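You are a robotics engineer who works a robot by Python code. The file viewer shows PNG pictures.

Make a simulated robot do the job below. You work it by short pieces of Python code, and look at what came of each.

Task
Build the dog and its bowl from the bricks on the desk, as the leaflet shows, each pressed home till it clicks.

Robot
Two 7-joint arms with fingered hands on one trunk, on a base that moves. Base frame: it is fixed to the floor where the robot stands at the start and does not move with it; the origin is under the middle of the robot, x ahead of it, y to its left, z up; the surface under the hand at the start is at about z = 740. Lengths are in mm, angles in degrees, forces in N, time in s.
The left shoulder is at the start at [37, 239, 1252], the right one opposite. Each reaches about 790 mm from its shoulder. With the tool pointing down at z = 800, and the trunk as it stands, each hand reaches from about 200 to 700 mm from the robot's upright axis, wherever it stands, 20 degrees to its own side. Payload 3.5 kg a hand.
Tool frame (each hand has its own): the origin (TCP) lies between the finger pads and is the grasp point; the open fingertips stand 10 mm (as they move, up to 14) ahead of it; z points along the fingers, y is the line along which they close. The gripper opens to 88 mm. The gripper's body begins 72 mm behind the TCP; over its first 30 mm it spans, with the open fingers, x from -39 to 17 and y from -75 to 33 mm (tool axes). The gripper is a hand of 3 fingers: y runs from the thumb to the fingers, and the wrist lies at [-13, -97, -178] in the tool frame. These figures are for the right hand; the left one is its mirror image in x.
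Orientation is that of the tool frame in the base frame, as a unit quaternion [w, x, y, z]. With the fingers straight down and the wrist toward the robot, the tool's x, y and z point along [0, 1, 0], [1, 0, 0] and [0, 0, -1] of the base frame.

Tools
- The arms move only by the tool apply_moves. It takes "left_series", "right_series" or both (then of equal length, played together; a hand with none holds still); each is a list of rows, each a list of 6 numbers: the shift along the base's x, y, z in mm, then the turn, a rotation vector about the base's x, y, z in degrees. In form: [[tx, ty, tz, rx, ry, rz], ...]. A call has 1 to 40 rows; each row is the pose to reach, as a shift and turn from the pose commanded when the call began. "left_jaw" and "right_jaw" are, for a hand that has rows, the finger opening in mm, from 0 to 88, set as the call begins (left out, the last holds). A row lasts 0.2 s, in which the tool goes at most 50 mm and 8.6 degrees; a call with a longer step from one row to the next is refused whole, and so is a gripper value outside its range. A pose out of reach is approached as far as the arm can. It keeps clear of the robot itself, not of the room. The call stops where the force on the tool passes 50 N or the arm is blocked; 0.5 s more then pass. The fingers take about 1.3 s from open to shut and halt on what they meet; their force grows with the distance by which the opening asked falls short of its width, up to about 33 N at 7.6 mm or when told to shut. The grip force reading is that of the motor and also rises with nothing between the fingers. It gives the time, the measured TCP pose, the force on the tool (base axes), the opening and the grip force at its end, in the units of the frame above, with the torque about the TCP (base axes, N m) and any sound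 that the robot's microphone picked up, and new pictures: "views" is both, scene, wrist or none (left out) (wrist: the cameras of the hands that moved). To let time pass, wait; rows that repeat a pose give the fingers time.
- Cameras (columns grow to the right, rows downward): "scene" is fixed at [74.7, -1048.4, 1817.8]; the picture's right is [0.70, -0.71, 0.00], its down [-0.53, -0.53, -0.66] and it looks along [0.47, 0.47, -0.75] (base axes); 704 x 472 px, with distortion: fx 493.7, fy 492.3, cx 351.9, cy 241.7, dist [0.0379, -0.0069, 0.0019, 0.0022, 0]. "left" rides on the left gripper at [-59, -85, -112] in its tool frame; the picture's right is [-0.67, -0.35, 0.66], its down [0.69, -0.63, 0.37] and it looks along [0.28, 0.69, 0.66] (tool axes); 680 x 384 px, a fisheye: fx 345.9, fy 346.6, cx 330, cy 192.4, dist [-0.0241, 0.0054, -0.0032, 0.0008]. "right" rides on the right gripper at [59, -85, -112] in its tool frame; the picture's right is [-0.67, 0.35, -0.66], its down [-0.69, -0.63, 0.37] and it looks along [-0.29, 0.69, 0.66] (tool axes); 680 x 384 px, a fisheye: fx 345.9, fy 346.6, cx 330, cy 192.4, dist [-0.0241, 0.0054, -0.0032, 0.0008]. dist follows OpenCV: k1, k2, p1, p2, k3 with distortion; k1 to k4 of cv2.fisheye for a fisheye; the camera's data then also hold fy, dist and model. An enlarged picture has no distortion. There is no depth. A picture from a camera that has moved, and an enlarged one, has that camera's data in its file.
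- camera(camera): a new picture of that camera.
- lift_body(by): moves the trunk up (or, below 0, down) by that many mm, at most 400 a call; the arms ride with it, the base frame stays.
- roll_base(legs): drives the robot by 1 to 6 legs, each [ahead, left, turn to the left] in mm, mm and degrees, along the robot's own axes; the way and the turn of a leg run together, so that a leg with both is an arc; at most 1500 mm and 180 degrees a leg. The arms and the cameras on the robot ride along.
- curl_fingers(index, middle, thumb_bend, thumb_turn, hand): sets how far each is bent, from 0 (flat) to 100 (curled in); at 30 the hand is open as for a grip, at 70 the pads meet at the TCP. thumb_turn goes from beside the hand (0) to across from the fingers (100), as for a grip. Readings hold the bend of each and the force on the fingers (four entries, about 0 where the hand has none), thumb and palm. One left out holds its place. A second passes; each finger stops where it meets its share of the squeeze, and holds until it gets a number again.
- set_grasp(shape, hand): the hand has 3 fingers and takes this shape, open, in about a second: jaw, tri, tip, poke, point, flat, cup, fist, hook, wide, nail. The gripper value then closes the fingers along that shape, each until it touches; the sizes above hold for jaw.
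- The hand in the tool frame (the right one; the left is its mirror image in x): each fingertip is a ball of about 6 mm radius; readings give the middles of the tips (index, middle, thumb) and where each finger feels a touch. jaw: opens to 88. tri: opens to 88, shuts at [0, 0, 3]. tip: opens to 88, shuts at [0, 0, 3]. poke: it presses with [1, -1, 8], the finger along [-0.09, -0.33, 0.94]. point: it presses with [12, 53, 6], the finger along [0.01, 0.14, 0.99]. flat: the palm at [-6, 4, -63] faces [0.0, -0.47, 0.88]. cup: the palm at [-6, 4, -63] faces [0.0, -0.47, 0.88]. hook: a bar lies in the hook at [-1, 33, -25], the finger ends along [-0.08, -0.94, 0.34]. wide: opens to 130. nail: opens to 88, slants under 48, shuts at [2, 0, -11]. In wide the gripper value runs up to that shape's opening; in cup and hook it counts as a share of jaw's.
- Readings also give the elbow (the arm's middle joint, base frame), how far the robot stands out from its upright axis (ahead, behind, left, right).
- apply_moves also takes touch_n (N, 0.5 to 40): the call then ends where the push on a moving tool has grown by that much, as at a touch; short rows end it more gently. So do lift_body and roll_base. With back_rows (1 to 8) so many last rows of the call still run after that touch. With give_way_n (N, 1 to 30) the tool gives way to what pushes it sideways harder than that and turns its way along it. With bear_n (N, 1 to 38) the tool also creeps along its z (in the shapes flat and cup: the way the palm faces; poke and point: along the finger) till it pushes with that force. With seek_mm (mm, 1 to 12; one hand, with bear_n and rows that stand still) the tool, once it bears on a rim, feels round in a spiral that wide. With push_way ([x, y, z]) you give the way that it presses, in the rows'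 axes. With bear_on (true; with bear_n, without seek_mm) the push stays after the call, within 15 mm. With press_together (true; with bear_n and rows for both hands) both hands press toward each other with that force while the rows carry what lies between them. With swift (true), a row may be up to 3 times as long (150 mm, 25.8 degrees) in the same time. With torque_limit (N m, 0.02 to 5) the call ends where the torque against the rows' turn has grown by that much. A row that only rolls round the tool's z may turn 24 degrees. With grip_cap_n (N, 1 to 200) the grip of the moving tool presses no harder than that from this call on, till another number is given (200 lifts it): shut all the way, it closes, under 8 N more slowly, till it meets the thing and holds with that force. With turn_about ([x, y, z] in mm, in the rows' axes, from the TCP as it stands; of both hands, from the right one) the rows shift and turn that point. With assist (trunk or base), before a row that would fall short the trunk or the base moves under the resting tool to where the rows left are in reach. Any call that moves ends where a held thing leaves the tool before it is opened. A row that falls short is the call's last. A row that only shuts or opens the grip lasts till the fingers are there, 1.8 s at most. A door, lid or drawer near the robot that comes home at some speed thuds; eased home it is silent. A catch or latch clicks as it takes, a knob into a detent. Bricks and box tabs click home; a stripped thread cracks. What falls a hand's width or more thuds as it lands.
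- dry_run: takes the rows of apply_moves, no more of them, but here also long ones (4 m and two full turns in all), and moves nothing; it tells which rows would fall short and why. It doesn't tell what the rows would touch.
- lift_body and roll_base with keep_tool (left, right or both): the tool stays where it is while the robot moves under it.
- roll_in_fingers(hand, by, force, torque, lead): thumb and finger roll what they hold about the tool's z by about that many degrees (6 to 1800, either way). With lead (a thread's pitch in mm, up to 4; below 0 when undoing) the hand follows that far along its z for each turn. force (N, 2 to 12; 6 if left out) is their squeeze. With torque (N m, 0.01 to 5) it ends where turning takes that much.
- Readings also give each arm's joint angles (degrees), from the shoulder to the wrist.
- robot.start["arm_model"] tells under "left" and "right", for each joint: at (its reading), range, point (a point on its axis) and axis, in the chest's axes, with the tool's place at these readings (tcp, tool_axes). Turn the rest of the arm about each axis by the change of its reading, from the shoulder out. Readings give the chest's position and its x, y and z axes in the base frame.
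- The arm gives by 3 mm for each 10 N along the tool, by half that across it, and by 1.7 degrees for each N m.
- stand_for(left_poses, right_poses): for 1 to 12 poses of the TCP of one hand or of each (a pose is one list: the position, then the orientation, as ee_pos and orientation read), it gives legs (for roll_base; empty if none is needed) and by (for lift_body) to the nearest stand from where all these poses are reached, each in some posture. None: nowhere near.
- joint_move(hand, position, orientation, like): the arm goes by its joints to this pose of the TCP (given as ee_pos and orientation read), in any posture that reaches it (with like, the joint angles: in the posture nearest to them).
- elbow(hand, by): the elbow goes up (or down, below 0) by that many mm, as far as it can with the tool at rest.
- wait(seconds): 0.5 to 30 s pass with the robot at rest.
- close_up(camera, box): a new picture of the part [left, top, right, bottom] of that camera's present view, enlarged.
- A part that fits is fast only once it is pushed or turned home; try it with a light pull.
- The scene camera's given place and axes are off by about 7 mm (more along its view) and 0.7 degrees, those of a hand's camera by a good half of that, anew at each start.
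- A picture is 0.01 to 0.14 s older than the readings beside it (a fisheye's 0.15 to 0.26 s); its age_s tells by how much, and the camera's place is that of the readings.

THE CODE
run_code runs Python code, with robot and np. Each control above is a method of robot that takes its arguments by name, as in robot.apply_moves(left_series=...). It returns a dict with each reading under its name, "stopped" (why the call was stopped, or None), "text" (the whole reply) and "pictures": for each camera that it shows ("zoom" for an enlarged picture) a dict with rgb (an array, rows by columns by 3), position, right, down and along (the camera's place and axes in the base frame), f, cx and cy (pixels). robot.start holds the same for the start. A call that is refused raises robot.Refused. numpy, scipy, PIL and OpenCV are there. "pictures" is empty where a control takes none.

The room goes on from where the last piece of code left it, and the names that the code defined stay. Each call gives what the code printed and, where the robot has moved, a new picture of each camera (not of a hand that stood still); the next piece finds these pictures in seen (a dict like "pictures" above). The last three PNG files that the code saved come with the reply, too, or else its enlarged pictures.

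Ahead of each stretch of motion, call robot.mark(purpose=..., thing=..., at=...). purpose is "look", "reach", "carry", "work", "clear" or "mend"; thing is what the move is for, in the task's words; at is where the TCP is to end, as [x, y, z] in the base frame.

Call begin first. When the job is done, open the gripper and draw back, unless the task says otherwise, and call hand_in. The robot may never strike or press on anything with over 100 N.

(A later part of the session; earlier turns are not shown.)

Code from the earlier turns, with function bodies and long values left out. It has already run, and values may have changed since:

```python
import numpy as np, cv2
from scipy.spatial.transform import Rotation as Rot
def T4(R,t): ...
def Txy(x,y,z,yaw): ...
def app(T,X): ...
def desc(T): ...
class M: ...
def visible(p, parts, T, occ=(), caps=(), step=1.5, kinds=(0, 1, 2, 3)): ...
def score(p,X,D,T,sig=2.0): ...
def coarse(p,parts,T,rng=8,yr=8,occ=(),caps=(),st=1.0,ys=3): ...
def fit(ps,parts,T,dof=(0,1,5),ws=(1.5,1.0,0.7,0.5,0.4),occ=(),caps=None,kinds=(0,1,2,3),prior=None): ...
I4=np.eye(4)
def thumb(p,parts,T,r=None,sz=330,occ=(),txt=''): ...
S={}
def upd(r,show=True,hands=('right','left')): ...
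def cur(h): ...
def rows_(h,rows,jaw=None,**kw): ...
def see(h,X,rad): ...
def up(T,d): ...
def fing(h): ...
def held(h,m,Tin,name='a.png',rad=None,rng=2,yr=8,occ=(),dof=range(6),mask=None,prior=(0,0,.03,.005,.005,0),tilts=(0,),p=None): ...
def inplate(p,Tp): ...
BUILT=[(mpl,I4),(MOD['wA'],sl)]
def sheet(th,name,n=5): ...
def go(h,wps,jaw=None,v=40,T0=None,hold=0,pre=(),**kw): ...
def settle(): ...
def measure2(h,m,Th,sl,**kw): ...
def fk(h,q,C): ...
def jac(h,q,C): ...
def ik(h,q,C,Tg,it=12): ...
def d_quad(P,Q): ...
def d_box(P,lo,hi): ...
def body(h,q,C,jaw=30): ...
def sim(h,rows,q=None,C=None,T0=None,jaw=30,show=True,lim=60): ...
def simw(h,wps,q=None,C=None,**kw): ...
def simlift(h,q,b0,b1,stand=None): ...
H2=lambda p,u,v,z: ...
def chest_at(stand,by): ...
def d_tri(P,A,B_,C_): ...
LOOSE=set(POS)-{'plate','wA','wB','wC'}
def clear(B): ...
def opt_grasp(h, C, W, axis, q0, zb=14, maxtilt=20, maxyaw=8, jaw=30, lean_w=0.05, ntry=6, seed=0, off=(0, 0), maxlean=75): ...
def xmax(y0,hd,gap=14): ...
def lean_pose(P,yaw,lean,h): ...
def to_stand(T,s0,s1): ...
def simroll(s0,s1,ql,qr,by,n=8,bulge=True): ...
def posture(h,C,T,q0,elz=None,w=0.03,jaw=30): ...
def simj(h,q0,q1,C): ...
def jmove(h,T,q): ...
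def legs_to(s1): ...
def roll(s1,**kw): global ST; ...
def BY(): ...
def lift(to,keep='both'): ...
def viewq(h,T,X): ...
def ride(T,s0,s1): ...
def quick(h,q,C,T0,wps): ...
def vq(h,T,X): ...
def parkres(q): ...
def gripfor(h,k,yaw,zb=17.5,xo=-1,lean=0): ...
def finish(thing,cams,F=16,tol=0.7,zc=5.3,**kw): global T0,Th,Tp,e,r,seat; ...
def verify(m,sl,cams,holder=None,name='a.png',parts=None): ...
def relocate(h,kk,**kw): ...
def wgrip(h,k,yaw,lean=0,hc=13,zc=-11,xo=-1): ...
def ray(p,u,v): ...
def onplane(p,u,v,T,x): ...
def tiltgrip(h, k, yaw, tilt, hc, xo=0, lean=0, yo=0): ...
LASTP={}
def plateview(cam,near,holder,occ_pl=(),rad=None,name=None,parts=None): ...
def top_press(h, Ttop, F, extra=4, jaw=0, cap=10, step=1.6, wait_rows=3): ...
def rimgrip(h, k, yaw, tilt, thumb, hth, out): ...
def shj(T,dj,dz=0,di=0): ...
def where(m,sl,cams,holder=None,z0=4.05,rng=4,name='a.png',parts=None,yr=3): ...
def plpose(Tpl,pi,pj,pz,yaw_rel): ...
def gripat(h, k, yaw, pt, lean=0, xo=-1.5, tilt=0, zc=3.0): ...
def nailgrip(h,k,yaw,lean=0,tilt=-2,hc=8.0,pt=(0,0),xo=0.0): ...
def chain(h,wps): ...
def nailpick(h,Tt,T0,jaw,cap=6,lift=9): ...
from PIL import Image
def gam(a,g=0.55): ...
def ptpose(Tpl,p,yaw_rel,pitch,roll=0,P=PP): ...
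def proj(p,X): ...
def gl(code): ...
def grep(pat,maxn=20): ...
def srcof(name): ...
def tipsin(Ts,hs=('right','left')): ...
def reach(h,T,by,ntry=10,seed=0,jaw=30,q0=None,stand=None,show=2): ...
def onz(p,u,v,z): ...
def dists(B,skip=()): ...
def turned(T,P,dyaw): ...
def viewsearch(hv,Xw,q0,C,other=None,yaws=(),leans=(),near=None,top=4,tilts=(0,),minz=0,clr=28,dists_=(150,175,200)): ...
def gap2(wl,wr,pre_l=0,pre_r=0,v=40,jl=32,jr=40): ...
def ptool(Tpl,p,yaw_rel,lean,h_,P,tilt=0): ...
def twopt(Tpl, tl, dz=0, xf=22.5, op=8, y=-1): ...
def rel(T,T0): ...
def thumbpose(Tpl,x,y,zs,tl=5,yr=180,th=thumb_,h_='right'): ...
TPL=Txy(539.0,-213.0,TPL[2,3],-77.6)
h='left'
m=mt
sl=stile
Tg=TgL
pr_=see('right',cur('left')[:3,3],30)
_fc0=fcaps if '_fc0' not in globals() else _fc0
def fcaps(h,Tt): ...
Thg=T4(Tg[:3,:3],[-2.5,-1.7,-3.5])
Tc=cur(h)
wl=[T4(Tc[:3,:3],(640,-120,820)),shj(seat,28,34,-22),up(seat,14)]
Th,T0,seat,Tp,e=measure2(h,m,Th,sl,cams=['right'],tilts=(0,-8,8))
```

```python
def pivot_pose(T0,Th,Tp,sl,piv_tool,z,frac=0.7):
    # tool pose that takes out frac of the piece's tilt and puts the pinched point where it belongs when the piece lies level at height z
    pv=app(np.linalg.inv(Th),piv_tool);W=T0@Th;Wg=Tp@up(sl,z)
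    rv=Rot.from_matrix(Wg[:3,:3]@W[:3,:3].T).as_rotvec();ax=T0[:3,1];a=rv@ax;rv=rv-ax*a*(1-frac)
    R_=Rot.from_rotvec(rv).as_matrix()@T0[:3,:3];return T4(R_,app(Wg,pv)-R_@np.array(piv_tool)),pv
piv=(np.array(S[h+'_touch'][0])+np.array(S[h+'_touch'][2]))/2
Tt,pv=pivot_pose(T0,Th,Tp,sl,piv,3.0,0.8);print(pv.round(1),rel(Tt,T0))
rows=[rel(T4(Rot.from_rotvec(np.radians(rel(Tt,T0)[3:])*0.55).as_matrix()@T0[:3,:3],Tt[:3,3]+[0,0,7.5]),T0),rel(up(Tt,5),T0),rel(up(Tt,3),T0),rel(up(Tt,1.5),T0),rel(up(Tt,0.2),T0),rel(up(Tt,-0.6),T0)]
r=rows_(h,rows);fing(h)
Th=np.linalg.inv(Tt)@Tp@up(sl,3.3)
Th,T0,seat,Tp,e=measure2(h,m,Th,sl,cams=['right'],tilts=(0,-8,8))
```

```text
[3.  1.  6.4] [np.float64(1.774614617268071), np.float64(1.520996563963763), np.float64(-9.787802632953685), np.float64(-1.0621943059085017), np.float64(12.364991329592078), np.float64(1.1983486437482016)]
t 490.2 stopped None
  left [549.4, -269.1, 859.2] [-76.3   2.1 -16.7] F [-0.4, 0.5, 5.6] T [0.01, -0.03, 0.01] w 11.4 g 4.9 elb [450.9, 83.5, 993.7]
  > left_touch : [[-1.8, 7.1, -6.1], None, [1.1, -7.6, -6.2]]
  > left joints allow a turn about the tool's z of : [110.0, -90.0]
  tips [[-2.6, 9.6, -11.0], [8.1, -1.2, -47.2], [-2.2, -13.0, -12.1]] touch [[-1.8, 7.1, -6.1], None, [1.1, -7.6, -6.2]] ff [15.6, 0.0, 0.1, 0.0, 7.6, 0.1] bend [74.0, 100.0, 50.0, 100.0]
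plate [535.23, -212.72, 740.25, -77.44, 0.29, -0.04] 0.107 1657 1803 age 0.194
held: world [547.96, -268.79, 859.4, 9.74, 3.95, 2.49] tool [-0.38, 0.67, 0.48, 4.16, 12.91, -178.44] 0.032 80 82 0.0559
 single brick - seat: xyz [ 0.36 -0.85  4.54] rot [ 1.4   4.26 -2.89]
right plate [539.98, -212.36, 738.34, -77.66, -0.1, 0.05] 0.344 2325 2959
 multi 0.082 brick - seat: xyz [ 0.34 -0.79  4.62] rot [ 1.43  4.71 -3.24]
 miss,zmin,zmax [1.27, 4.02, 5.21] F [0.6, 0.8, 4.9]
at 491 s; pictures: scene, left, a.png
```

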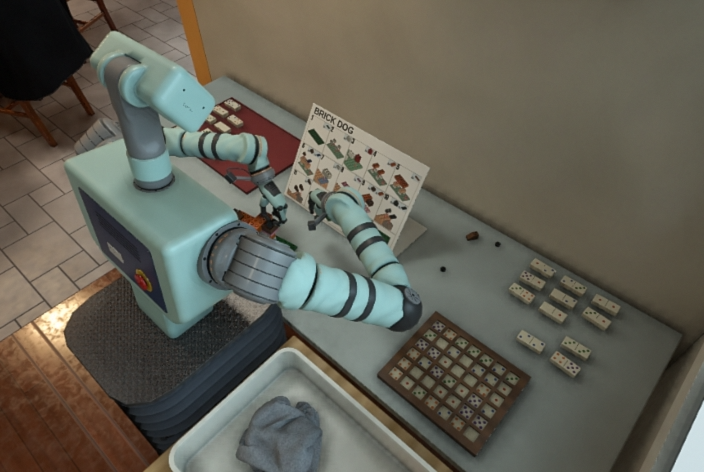

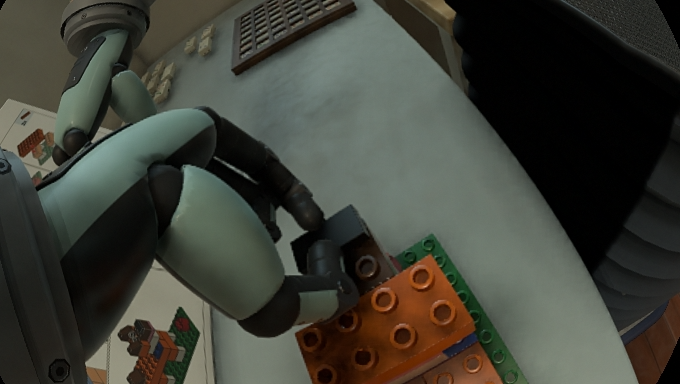

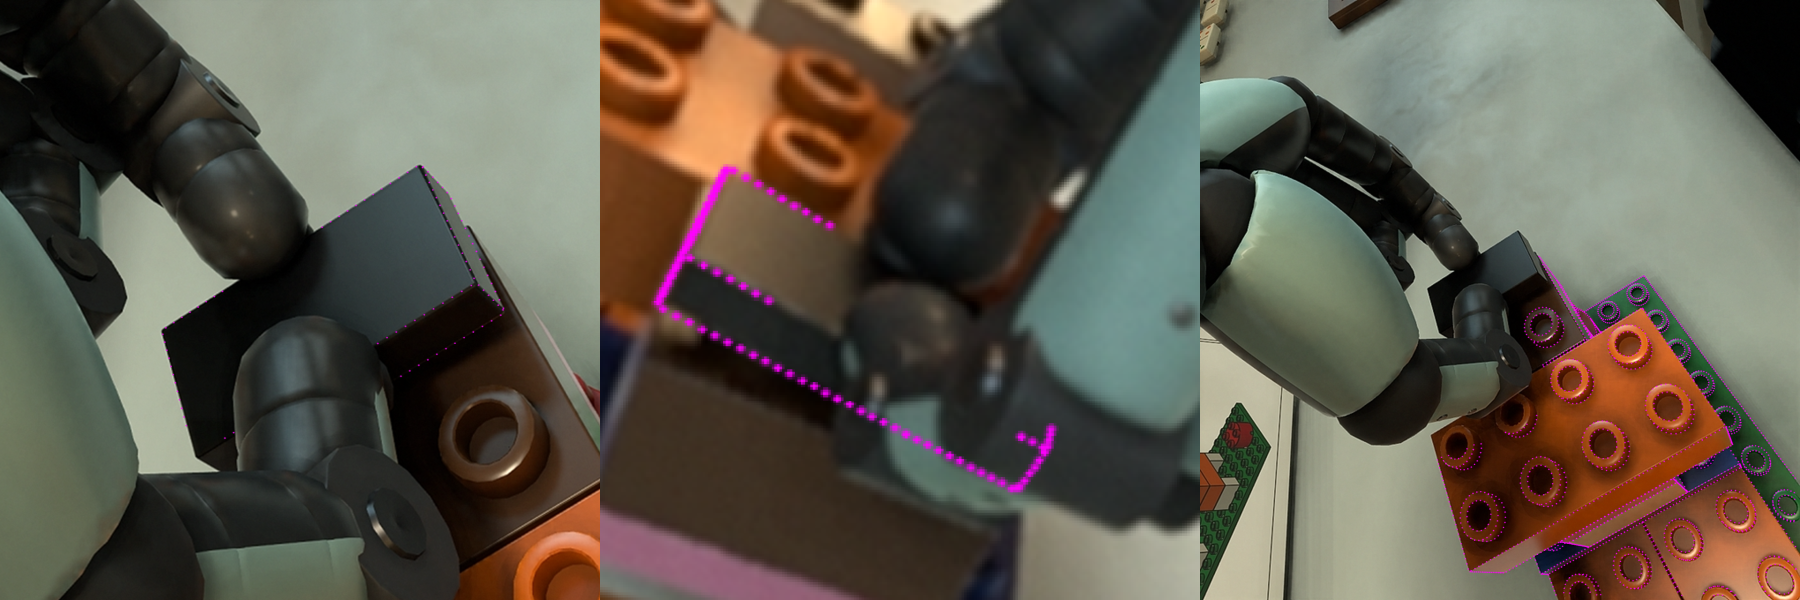

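```python
c_=np.array(rel(seat,T0));print(c_.round(2))
def cz(u,z): return [c_[0]*u,c_[1]*u,z,*(c_[3:]*u)]
r=rows_(h,[cz(0.3,1.6),cz(1,1.8),cz(1,1.2),cz(1,0.2),cz(1,-0.8),cz(1,-1.6)]);fing(h)
Th,T0,seat,Tp,e=measure2(h,m,Th,sl,cams=['right'],tilts=(0,-5,5));fing(h)
```

```text
[-0.41  0.81 -4.61 -1.43 -4.71  3.24]
t 491.9 stopped stopped in row 5 (left hand): the held thing left the tool; the commanded pose is now the measured one
  left [551.0, -269.5, 857.3] [-73.2  -0.6 -12.7] F [-0.3, -0.1, 1.0] T [-0.01, 0.01, 0.0] w 3.7 g 5.5 elb [434.4, 89.8, 988.6]
  > left_touch : [[-0.1, 0.5, -6.8], None, [0.9, -4.7, -7.1]]
  > left joints allow a turn about the tool's z of : [260.0, -80.0]
  > stopped in row 5 (left hand) : the held thing left the tool; the commanded pose is now the measured one
  tips [[-2.0, 4.9, -12.3], [8.1, -1.2, -47.2], [-2.2, -8.7, -13.2]] touch [[-0.1, 0.5, -6.8], None, [0.9, -4.7, -7.1]] ff [1.3, 0.0, 0.0, 0.0, 0.8, 0.0] bend [76.0, 100.0, 50.0, 100.0]
plate [536.32, -212.7, 740.11, -77.41, 0.3, 0.03] 0.106 2019 2213 age 0.191
held: world [549.52, -271.66, 853.19, 16.12, -4.28, -5.03] tool [0.99, 4.5, 5.89, 0.75, 16.99, 175.51] 0.021 38 48 0.0464
 single brick - seat: xyz [ 0.92 -3.7  -1.53] rot [-4.11 -5.43  3.32]
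right plate [540.18, -212.83, 738.64, -77.72, -0.02, 0.1] 0.185 3063 3672
 multi 0.115 brick - seat: xyz [ 0.79 -3.52 -1.28] rot [-4.01 -5.91  3.71]
 miss,zmin,zmax [4.14, -1.93, -0.64] F [0.1, -0.3, 2.5]
  tips [[-3.4, 4.1, -12.2], [8.5, -3.1, -46.0], [-2.0, -8.2, -11.7]] touch [[0.1, -1.4, -7.2], None, [-0.1, -3.7, -6.4]] ff [2.3, 0.1, 0.0, 0.0, 2.0, 0.0] bend [76.0, 98.0, 50.0, 100.0]
at 492 s; pictures: scene, left, a.png
```

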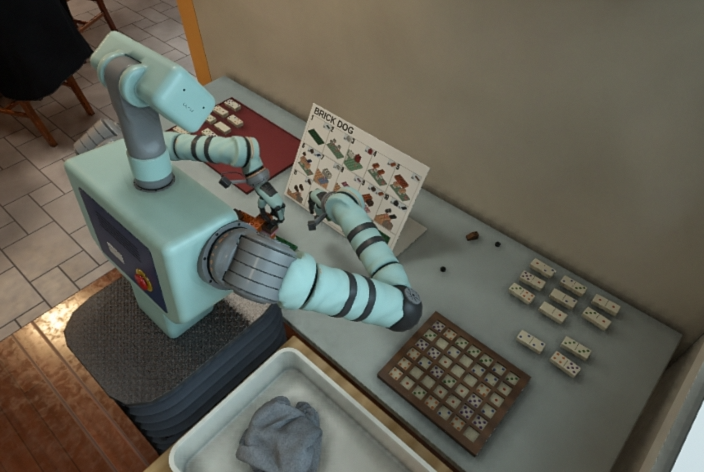

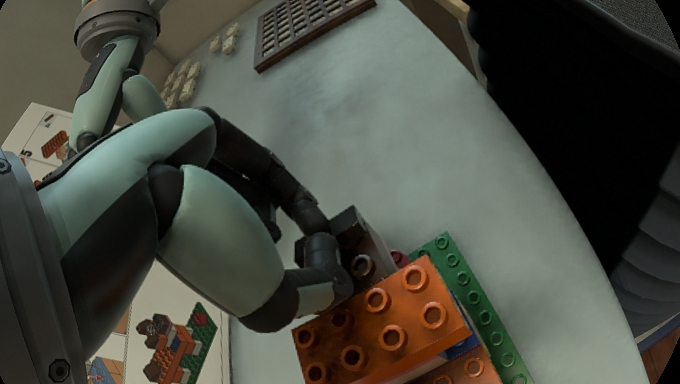

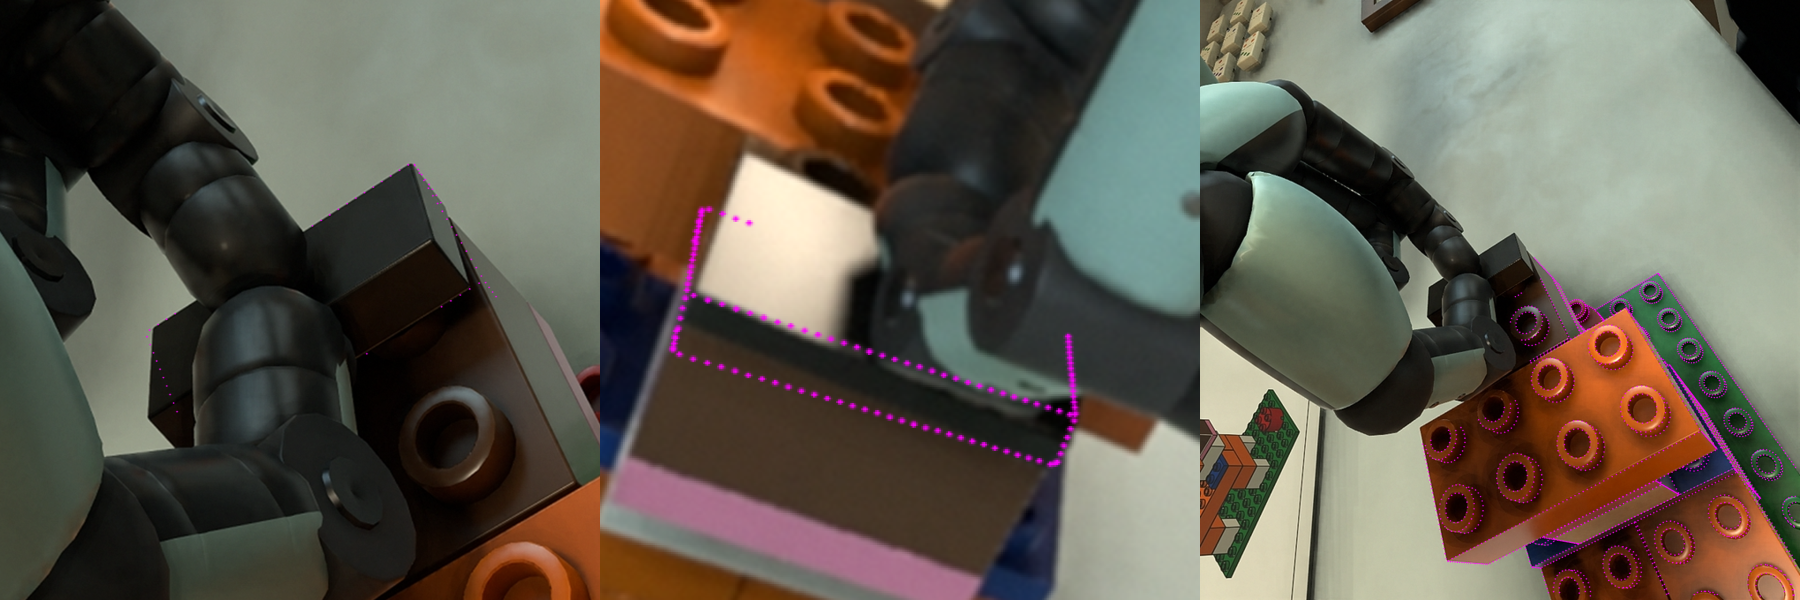

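```python
def wherex(m,sl,cams,holder,cands,name='a.png',rng=2.5,yr=4,rad=70,zoomr=26,prior=(.02,.02,.02,.002,.002,.002),parts=None):
    parts=parts or [b for b in BUILT if b[1] is not sl]
    near=(TPL@sl)[:3,3];vs=[];Ts=[]
    for cam in cams:
        q,Tq=plateview(cam,near,holder,[(m,up(sl,4))],rad,parts=parts);Ts.append((q,Tq))
        q2=see(cam,app(Tq@sl,[0,0,m.h/2]),zoomr)
        if holder and cam!=holder: q2['caps']=list(q2['caps'])+[(c_,r_+1.5) for c_,r_ in fcaps(holder,cur(holder))]
        vs.append(inplate(q2,Tq))
    best=[]
    for B0 in cands:
        B1=coarse(vs[0],[(m,I4)],B0,rng=rng,yr=yr,ys=2,st=0.5,occ=parts,caps=vs[0].get('caps',()))
        B1,inf=fit(vs,m,B1,dof=range(6),ws=(1.5,1.2,1,.8,.6,.5,.4),occ=parts,prior=prior)
        sc=0
        for v in vs:
            X,D,K=visible(v,[(m,I4)],B1,parts,v['caps']);sc+=score(v,X,D,B1,1.5) if len(X)>5 else 0
        best.append((sc,B1,inf))
    best.sort(key=lambda b:-b[0]);C=np.array([[x*m.a,y*m.b,0] for x in(-1,1) for y in(-1,1)])
    for sc,B1,inf in best[:3]: print(round(sc,4),'plate-frame offset',(B1[:3,3]-sl[:3,3]).round(2),'rot',Rot.from_matrix(B1[:3,:3]@sl[:3,:3].T).as_rotvec(degrees=True).round(1),'corner z',(app(B1,C)[:,2]-sl[2,3]).round(1),inf['med'],inf['used'],inf['n'])
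    if name:
        for v in vs: v['rgb']=gam(v['rgb'],.65)
        sheet([thumb(v,m,best[0][1],sz=700,occ=parts) for v in vs],name,len(vs))
    return best[0][1],Ts
def cand(sl,dx,dy,dz,rx=0,ry=0): return T4(Rot.from_rotvec(np.radians([rx,ry,0])).as_matrix()@sl[:3,:3],sl[:3,3]+[dx,dy,dz])
Bp,Ts=wherex(m,sl,['left','right'],'left',[cand(sl,1,0,4,0,a) for a in(0,10,20,30)])
print('tips in plate',app(np.linalg.inv(Ts[0][1])@Ts[0][0]['tool'],np.array(S[h+'_fingertips'])).round(1).tolist())
```

```text
left plate [536.32, -212.67, 740.14, -77.42, 0.3, 0.03] 0.102 2001 2202
right plate [540.16, -212.83, 738.68, -77.73, 0.0, 0.15] 0.187 3093 3698
0.0843 plate-frame offset [1.99 0.58 1.97] rot [-0.5 22.9 -0.4] corner z [-0.9  5.1 -1.2  4.8] 0.093 167 178
0.0768 plate-frame offset [-0.27 -0.35  4.85] rot [ 1.2 23.8  0.5] corner z [1.4 7.6 2.1 8.3] 0.06 126 180
0.0688 plate-frame offset [-0.31 -0.13  3.68] rot [ 1.1 11.9  1.5] corner z [1.7 4.9 2.4 5.6] 0.122 126 177
tips in plate [[59.3, -0.2, 132.0], [50.3, 18.2, 162.2], [46.9, 0.1, 131.0]]
at 492 s; pictures: a.png
```

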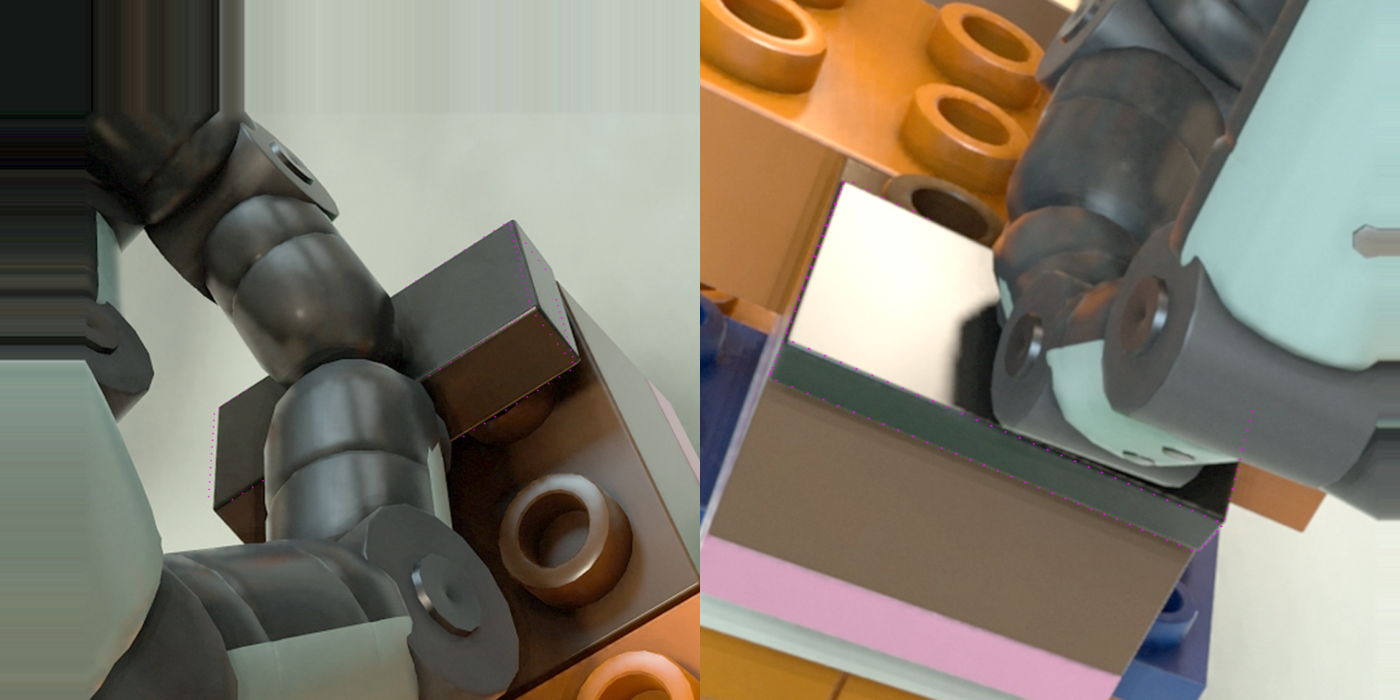

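```python
Btile=Bp.copy();TL=Ts[0][1]
ctr=app(Btile,[0,0,3.15]);print(ctr)
Tgp=ptool(TL,ctr,-90,4,'left',[0,-0.5,2.8])
Tc=cur(h);wl=[up(Tc,14),turned(Tc,Tc[:3,3]+[0,0,36],-30),up(Tgp,26)]
simw(h,wl+[Tgp],jaw=42);g_=gap2(wl+[Tgp],[cur('right')],jl=88,jr=8);ok=chain(h,wl+[Tgp])
if ok and g_>15:
    robot.mark(purpose='mend',thing='black 1x2 tile (nose): take it anew by its ends',at=[float(v) for v in Tgp[:3,3]])
    r=rows_(h,[[0,0,0.6],[0,0,1.2],[0,0,2.5]],jaw=11,grip_cap_n=10)
    r=go(h,wl,v=30)
    upd(robot.set_grasp(shape='tip',hand='left'),False);fing(h)
    Bp,Ts=wherex(m,sl,['left','right'],'left',[Btile,cand(sl,1,0,4,0,0)])
```

```text
[ 59.21763161   0.60569027 119.77297315]
left ikerr 0.2 elbow [ 541.   -9. 1027.] wrist [ 649. -275. 1039.] q [  60.   32.  -62.  103.  142. -124.  -45.] {'build': (-4, 'finger')}
gaps [46, 50, 54, 54, 55, 56, 55, 53, 50, 47, 43, 40, 37, 36, 27, 20]
every row is in reach
t 493.9 stopped None
  left [549.4, -268.9, 860.7] [-73.2  -0.6 -12.7] F [0.2, -0.5, -0.1] T [-0.04, -0.02, 0.01] w 11.3 g 0.0 elb [434.6, 93.1, 988.4]
  > left joints allow a turn about the tool's z of : [260.0, -80.0]
t 497.4 stopped None
  left [550.0, -271.4, 886.8] [-167.2   -0.2   -3.9] F [0.4, -0.8, 0.0] T [0.0, 0.01, 0.0] w 11.2 g 0.0 elb [549.8, -7.0, 1046.2]
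  > left joints allow a turn about the tool's z of : [180.0, -190.0]
  tips [[-1.1, 49.6, 1.7], [6.9, -2.4, -39.9], [-0.2, -48.2, 2.1]] touch [[0.1, -1.4, -7.2], None, [-0.1, -3.7, -6.4]] ff [0.0, 0.1, 0.0, 0.1, 0.0, 0.1] bend [32.0, 93.0, 34.0, 97.0]
left plate [534.25, -213.51, 740.9, -77.67, 0.2, -0.07] 0.122 3057 3250
right plate [538.9, -211.77, 740.9, -77.71, 0.08, 0.03] 0.188 3598 4133
0.116 plate-frame offset [2.3  0.23 2.17] rot [-0.  23.3 -0.1] corner z [-0.9  5.2 -0.9  5.2] 0.093 255 255
0.045 plate-frame offset [1.39 1.58 4.04] rot [-0.2  8.7  0.2] corner z [2.9 5.3 2.8 5.2] 0.043 119 258
at 503 s; pictures: scene, left, a.png
```

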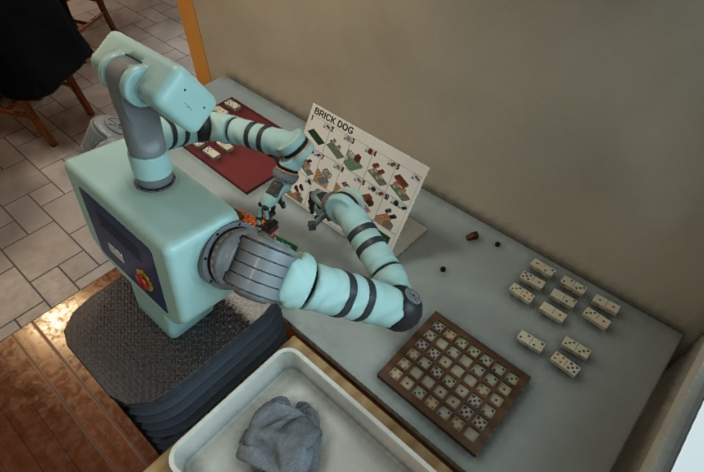

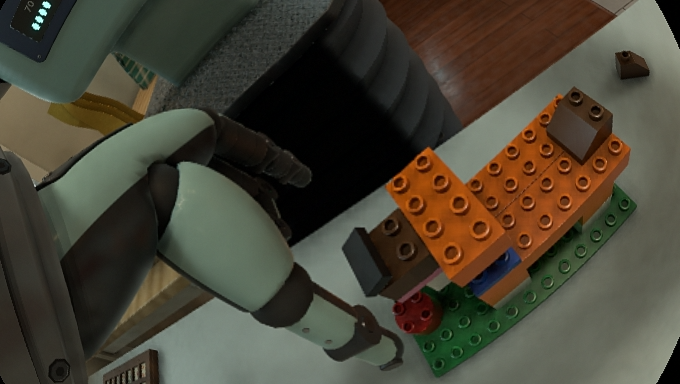

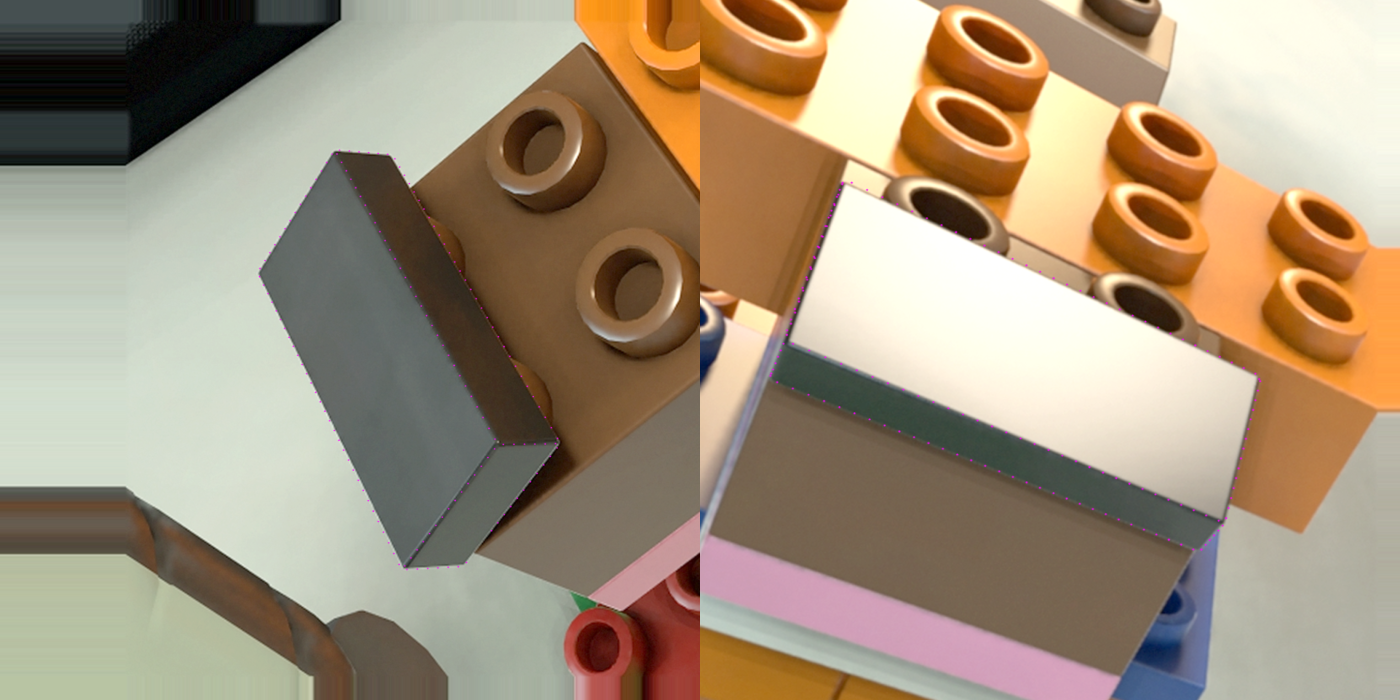

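```python
Btile=Bp.copy();TL=Ts[0][1];T0=Ts[0][0]['tool'];ctr=app(Btile,[0,0,3.0])
Tgp=ptool(TL,ctr,-90,4,'left',[-0.5,0.3,3.0])
r=go(h,[Tgp],T0=T0,jaw=41,v=8,pre=[[0,0,-1],[0,0,-3]]);settle();fing(h)
Bp,Ts=wherex(m,sl,['left','right'],'left',[Btile],name=None)
tp_=app(np.linalg.inv(Ts[0][1])@Ts[0][0]['tool'],np.array(S[h+'_fingertips']));print('tips in tile frame',app(np.linalg.inv(Bp),tp_).round(1).tolist())
def drawtips(Ts,cams,tp_,ctr,name='a.png',rad=32,extra=None):
    ims=[]
    for cam,(q_,T_) in zip(cams,Ts):
        q2=see(cam,app(T_,ctr),rad);im=gam(q2['rgb'],.65).copy()
        for t_ in(tp_[0],tp_[2]):
            X_=app(T_,t_);u=proj(q2,X_);s_=q2['f']/((X_-q2['position'])@q2['along']);cv2.circle(im,(int(u[0]),int(u[1])),int(6.3*s_),(255,255,0),1)
        ims.append(cv2.resize(im,(680,680)))
    Image.fromarray(np.hstack(ims)).save(name)
drawtips(Ts,['left','right'],tp_,ctr)
```

```text
t 506.4 stopped None
  left [550.5, -271.5, 862.6] [-167.7    0.3   -3.8] F [-0.2, 0.1, 0.9] T [-0.02, 0.0, -0.01] w 40.2 g 0.1 elb [544.4, -9.1, 1029.3]
  > left joints allow a turn about the tool's z of : [180.0, -200.0]
  tips [[0.4, 24.9, 2.7], [7.1, -2.9, -38.8], [0.0, -27.2, 3.4]] touch [[0.1, -1.4, -7.2], None, [-0.1, -3.7, -6.4]] ff [0.1, 0.1, 0.1, 0.0, 0.0, 0.0] bend [52.0, 93.0, 52.0, 100.0]
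left plate [534.76, -214.26, 738.67, -77.68, 0.1, -0.01] 0.12 2936 3157
right plate [538.73, -211.6, 740.77, -77.7, 0.07, 0.1] 0.165 2962 3729
0.1132 plate-frame offset [2.14 0.41 2.23] rot [-0.3 23.6  0.2] corner z [-0.8  5.4 -0.9  5.3] 0.1 238 238
tips in tile frame [[-25.0, -0.9, 4.2], [2.2, 6.9, 45.8], [27.1, -0.8, 4.0]]
at 507 s; pictures: scene, left, a.png
```

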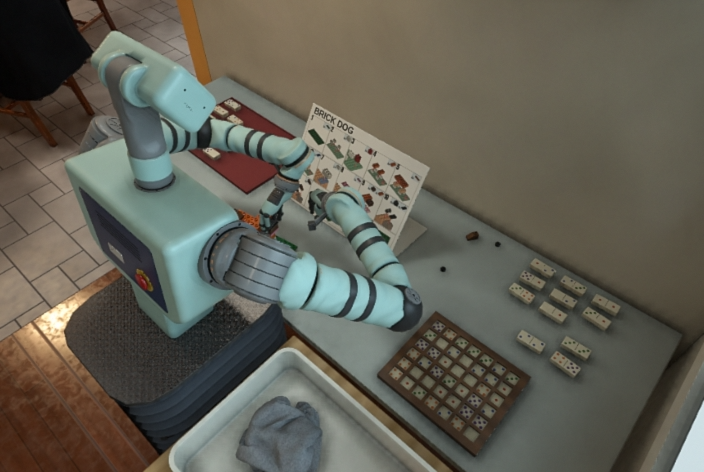

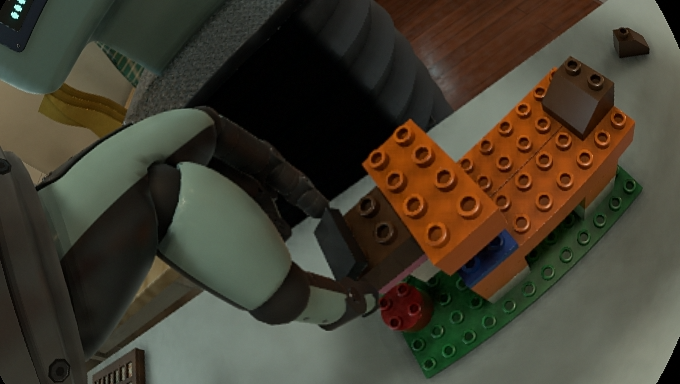

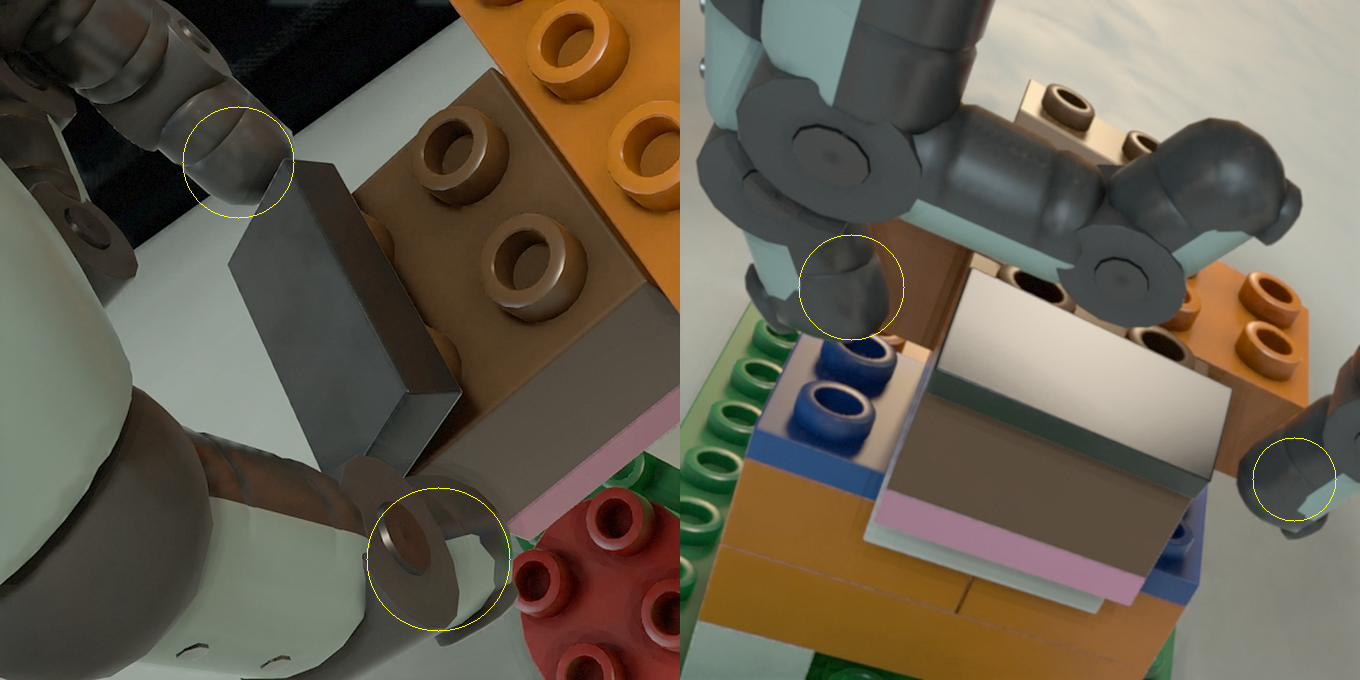

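```python
r=rows_(h,[[0,0,-0.5]],jaw=0,grip_cap_n=10);fing(h)
Th=np.linalg.inv(Ts[0][0]['tool'])@Ts[0][1]@Bp
Th,T0,seat,Tp,e=measure2(h,m,Th,sl,cams=['right'],tilts=(0,-5,5))
print('touch in tile frame',app(np.linalg.inv(Th),np.array([S[h+'_touch'][0],S[h+'_touch'][2]])).round(1).tolist())
```

```text
t 508.4 stopped None
  left [550.7, -271.5, 862.8] [-167.7    0.3   -3.8] F [-0.1, 0.2, 0.0] T [0.02, 0.0, -0.02] w 28.1 g 10.1 elb [544.4, -9.1, 1029.3]
  > left_touch : [[-0.7, 15.0, 3.6], None, [-0.5, -16.7, 1.5]]
  > left joints allow a turn about the tool's z of : [180.0, -200.0]
  tips [[-0.2, 17.7, 3.8], [6.8, -3.2, -44.4], [0.3, -21.1, 2.1]] touch [[-0.7, 15.0, 3.6], None, [-0.5, -16.7, 1.5]] ff [8.9, 0.0, 0.0, 0.0, 9.3, 0.0] bend [59.0, 97.0, 57.0, 100.0]
plate [534.6, -214.38, 738.61, -77.73, 0.1, -0.01] 0.118 3000 3207 age 0.19
held: world [546.62, -271.15, 855.91, 10.94, 0.49, 23.48] tool [-2.23, 1.0, 6.5, -88.6, -0.79, -160.45] 0.047 87 87 0.0564
 single brick - seat: xyz [ 0.07 -1.86  2.5 ] rot [22.8   5.17 -1.41]
right plate [538.76, -211.78, 740.61, -77.75, 0.04, 0.02] 0.177 3085 3829
 multi 0.06 brick - seat: xyz [ 0.47 -1.51  3.12] rot [22.89  4.77 -1.22]
 miss,zmin,zmax [1.76, 3.07, 3.17] F [0.5, -0.3, 0.5]
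touch in tile frame [[-13.9, -2.1, 3.8], [17.9, -0.9, 4.8]]
at 509 s; pictures: scene, left, a.png
```

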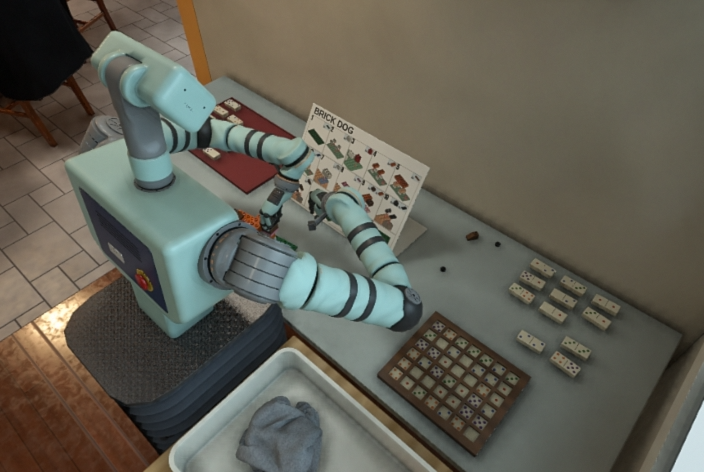

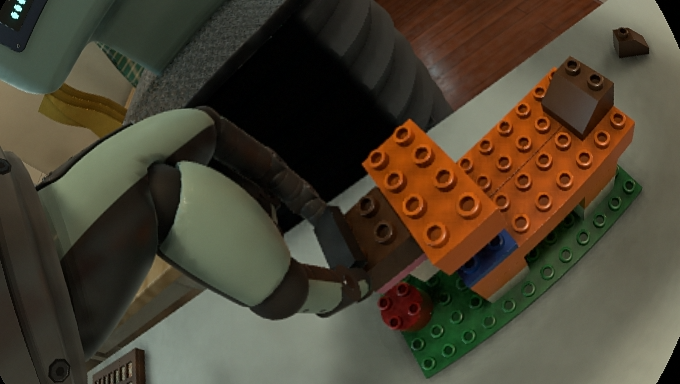

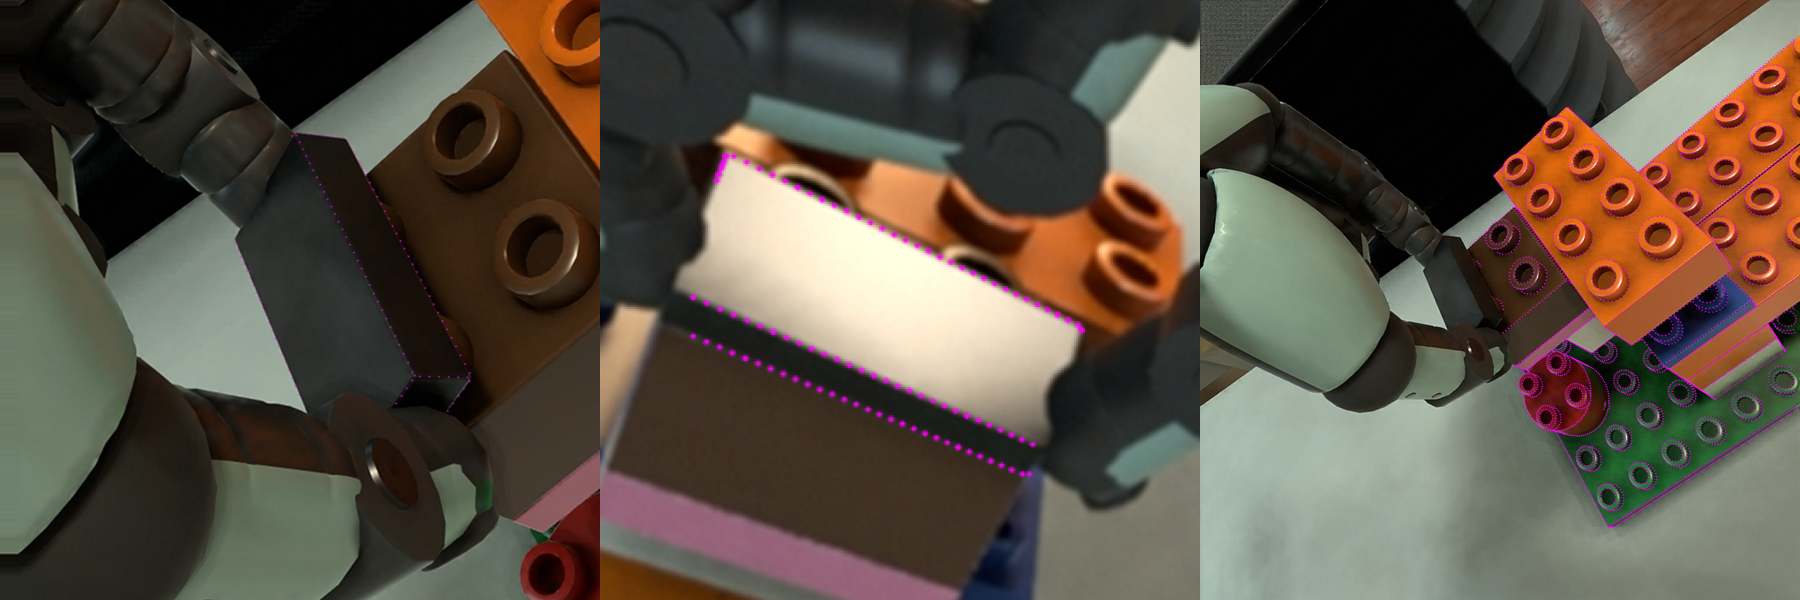

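```python
def blend(A,B,u):
    rv=Rot.from_matrix(B[:3,:3]@A[:3,:3].T).as_rotvec();return T4(Rot.from_rotvec(rv*u).as_matrix()@A[:3,:3],A[:3,3]+u*(B[:3,3]-A[:3,3]))
W0=T0@Th;W1=Tp@up(sl,6.5);iTh=np.linalg.inv(Th)
rows=[rel(up(blend(W0,W1,u),dz)@iTh,T0) for u,dz in((0.1,2),(0.35,2.5),(0.65,1.8),(0.9,0.6),(1,0))]
chain(h,[W1@iTh]);r=rows_(h,rows);fing(h)
Th,T0,seat,Tp,e=measure2(h,m,Th,sl,cams=['right'],tilts=(0,-5,5))
```

```text
every row is in reach
t 510.3 stopped None
  left [549.1, -267.7, 866.0] [-166.8    0.    19.5] F [-0.2, 0.0, -0.7] T [0.03, 0.02, 0.0] w 27.6 g 10.3 elb [474.7, 35.0, 973.9]
  > left_touch : [[-0.4, 15.2, 2.9], None, [-0.3, -17.0, 1.6]]
  > left joints allow a turn about the tool's z of : [150.0, -150.0]
  tips [[-0.2, 17.7, 3.8], [7.1, -2.2, -49.0], [0.3, -21.1, 2.1]] touch [[-0.4, 15.2, 2.9], None, [-0.3, -17.0, 1.6]] ff [9.2, 0.0, 0.0, 0.0, 9.2, 0.0] bend [59.0, 100.0, 57.0, 100.0]
plate [534.29, -215.04, 739.76, -77.89, 0.17, -0.15] 0.127 2388 2569 age 0.184
held: world [545.85, -270.51, 858.04, 14.95, -2.71, -0.98] tool [-1.3, 1.01, 8.04, -90.71, 3.24, -161.48] 0.027 79 82 0.055
 single brick - seat: xyz [-0.55 -0.45  3.55] rot [-0.45 -3.05  2.81]
right plate [538.46, -211.54, 740.31, -77.65, -0.09, -0.21] 0.357 2453 3177
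 multi 0.031 brick - seat: xyz [-0.53 -0.57  3.44] rot [-0.47 -3.13  2.81]
 miss,zmin,zmax [1.04, 3.04, 3.84] F [0.4, -0.2, -0.5]
at 511 s; pictures: scene, left, a.png
```

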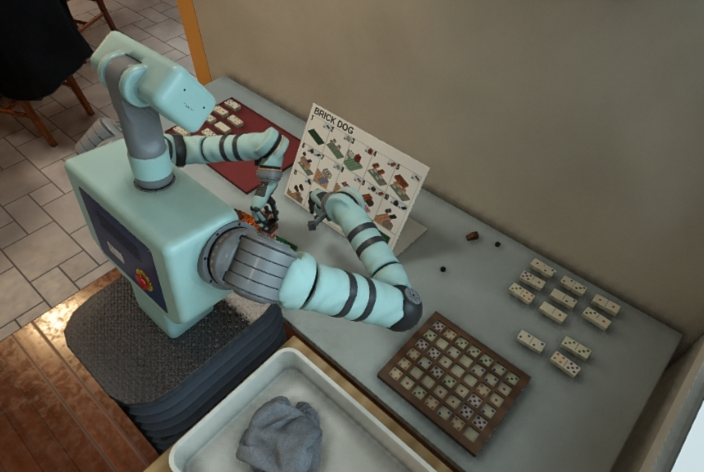

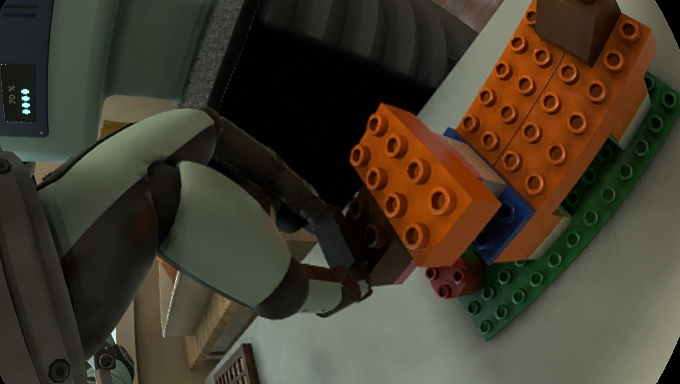

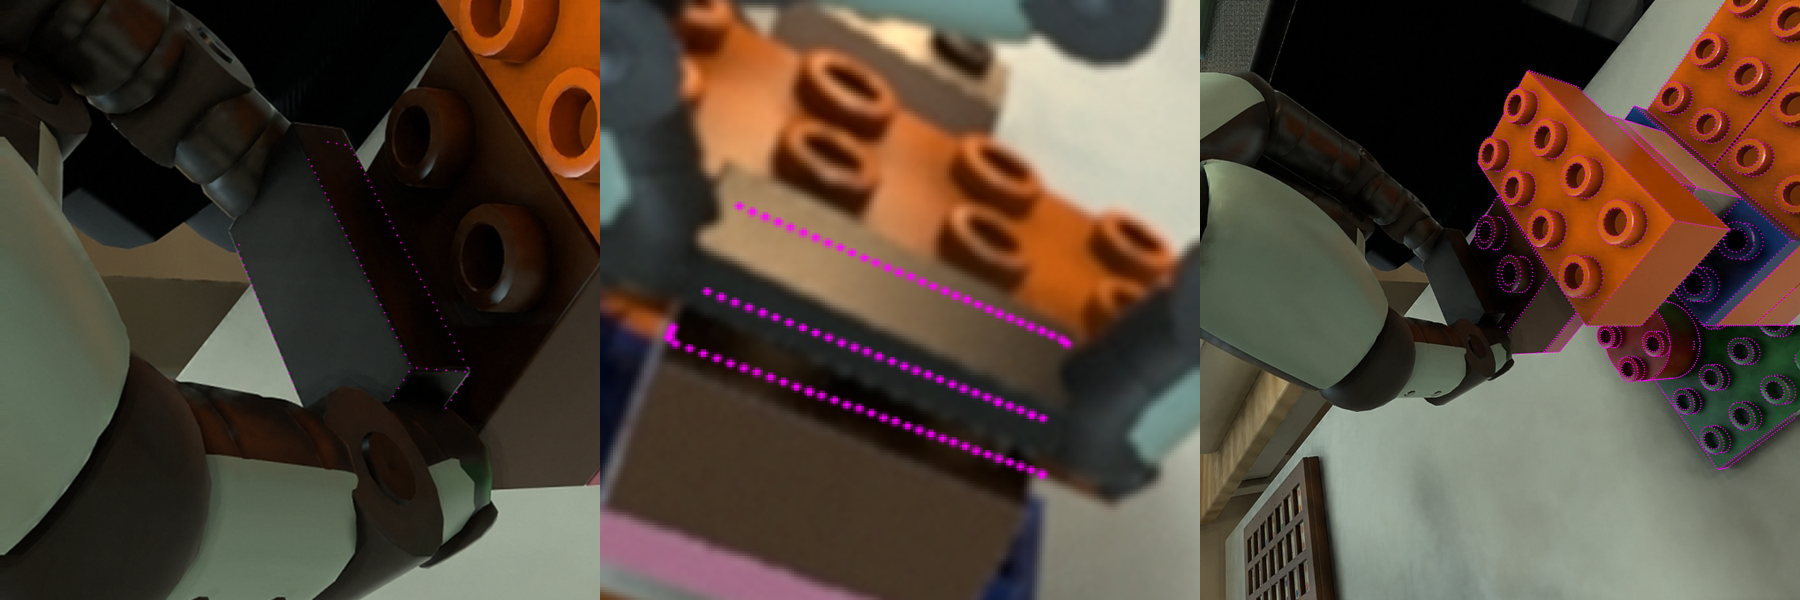

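```python
def remeasure(h,m,sl,cands,cams,**kw):
    global Th,T0,seat,Tp,TPL
    Bp,Ts=wherex(m,sl,[h]+cams,h,cands,**kw);T0=Ts[0][0]['tool'];Tp=Ts[0][1];Th=np.linalg.inv(T0)@Tp@Bp;seat=Tp@sl@np.linalg.inv(Th)
    d=desc(Tp);TPL=Txy(d[0],d[1],TPL[2,3],d[3]);print('Th',desc(Th),'F',S[h+'_ft_force']);return Bp,Ts
Bp,Ts=remeasure(h,m,sl,[cand(sl,0,0,z_) for z_ in(5.5,6.5,7.5)],['right'],rng=1.5,yr=2)
```

```text
left plate [534.32, -215.04, 739.78, -77.89, 0.17, -0.14] 0.129 2339 2524
right plate [538.52, -211.76, 740.33, -77.64, -0.16, -0.23] 0.339 2458 3170
0.1082 plate-frame offset [-1.5  -0.31  5.1 ] rot [ 0.3 -0.4 -0.4] corner z [5.1 5.  5.2 5.1] 0.07 151 151
0.0768 plate-frame offset [ 2.56 -0.69  7.6 ] rot [ 0.3 -1.9 -0.4] corner z [7.8 7.3 8.  7.4] 0.031 105 148
0.0562 plate-frame offset [1.1  2.32 6.71] rot [-0.1 -1.5  0.5] corner z [6.9 6.5 6.9 6.5] 0.04 85 157
Th [-2.47, 0.62, 5.94, -88.56, -0.23, -160.78] F [0.4, -0.2, -0.5]
at 511 s; pictures: a.png
```

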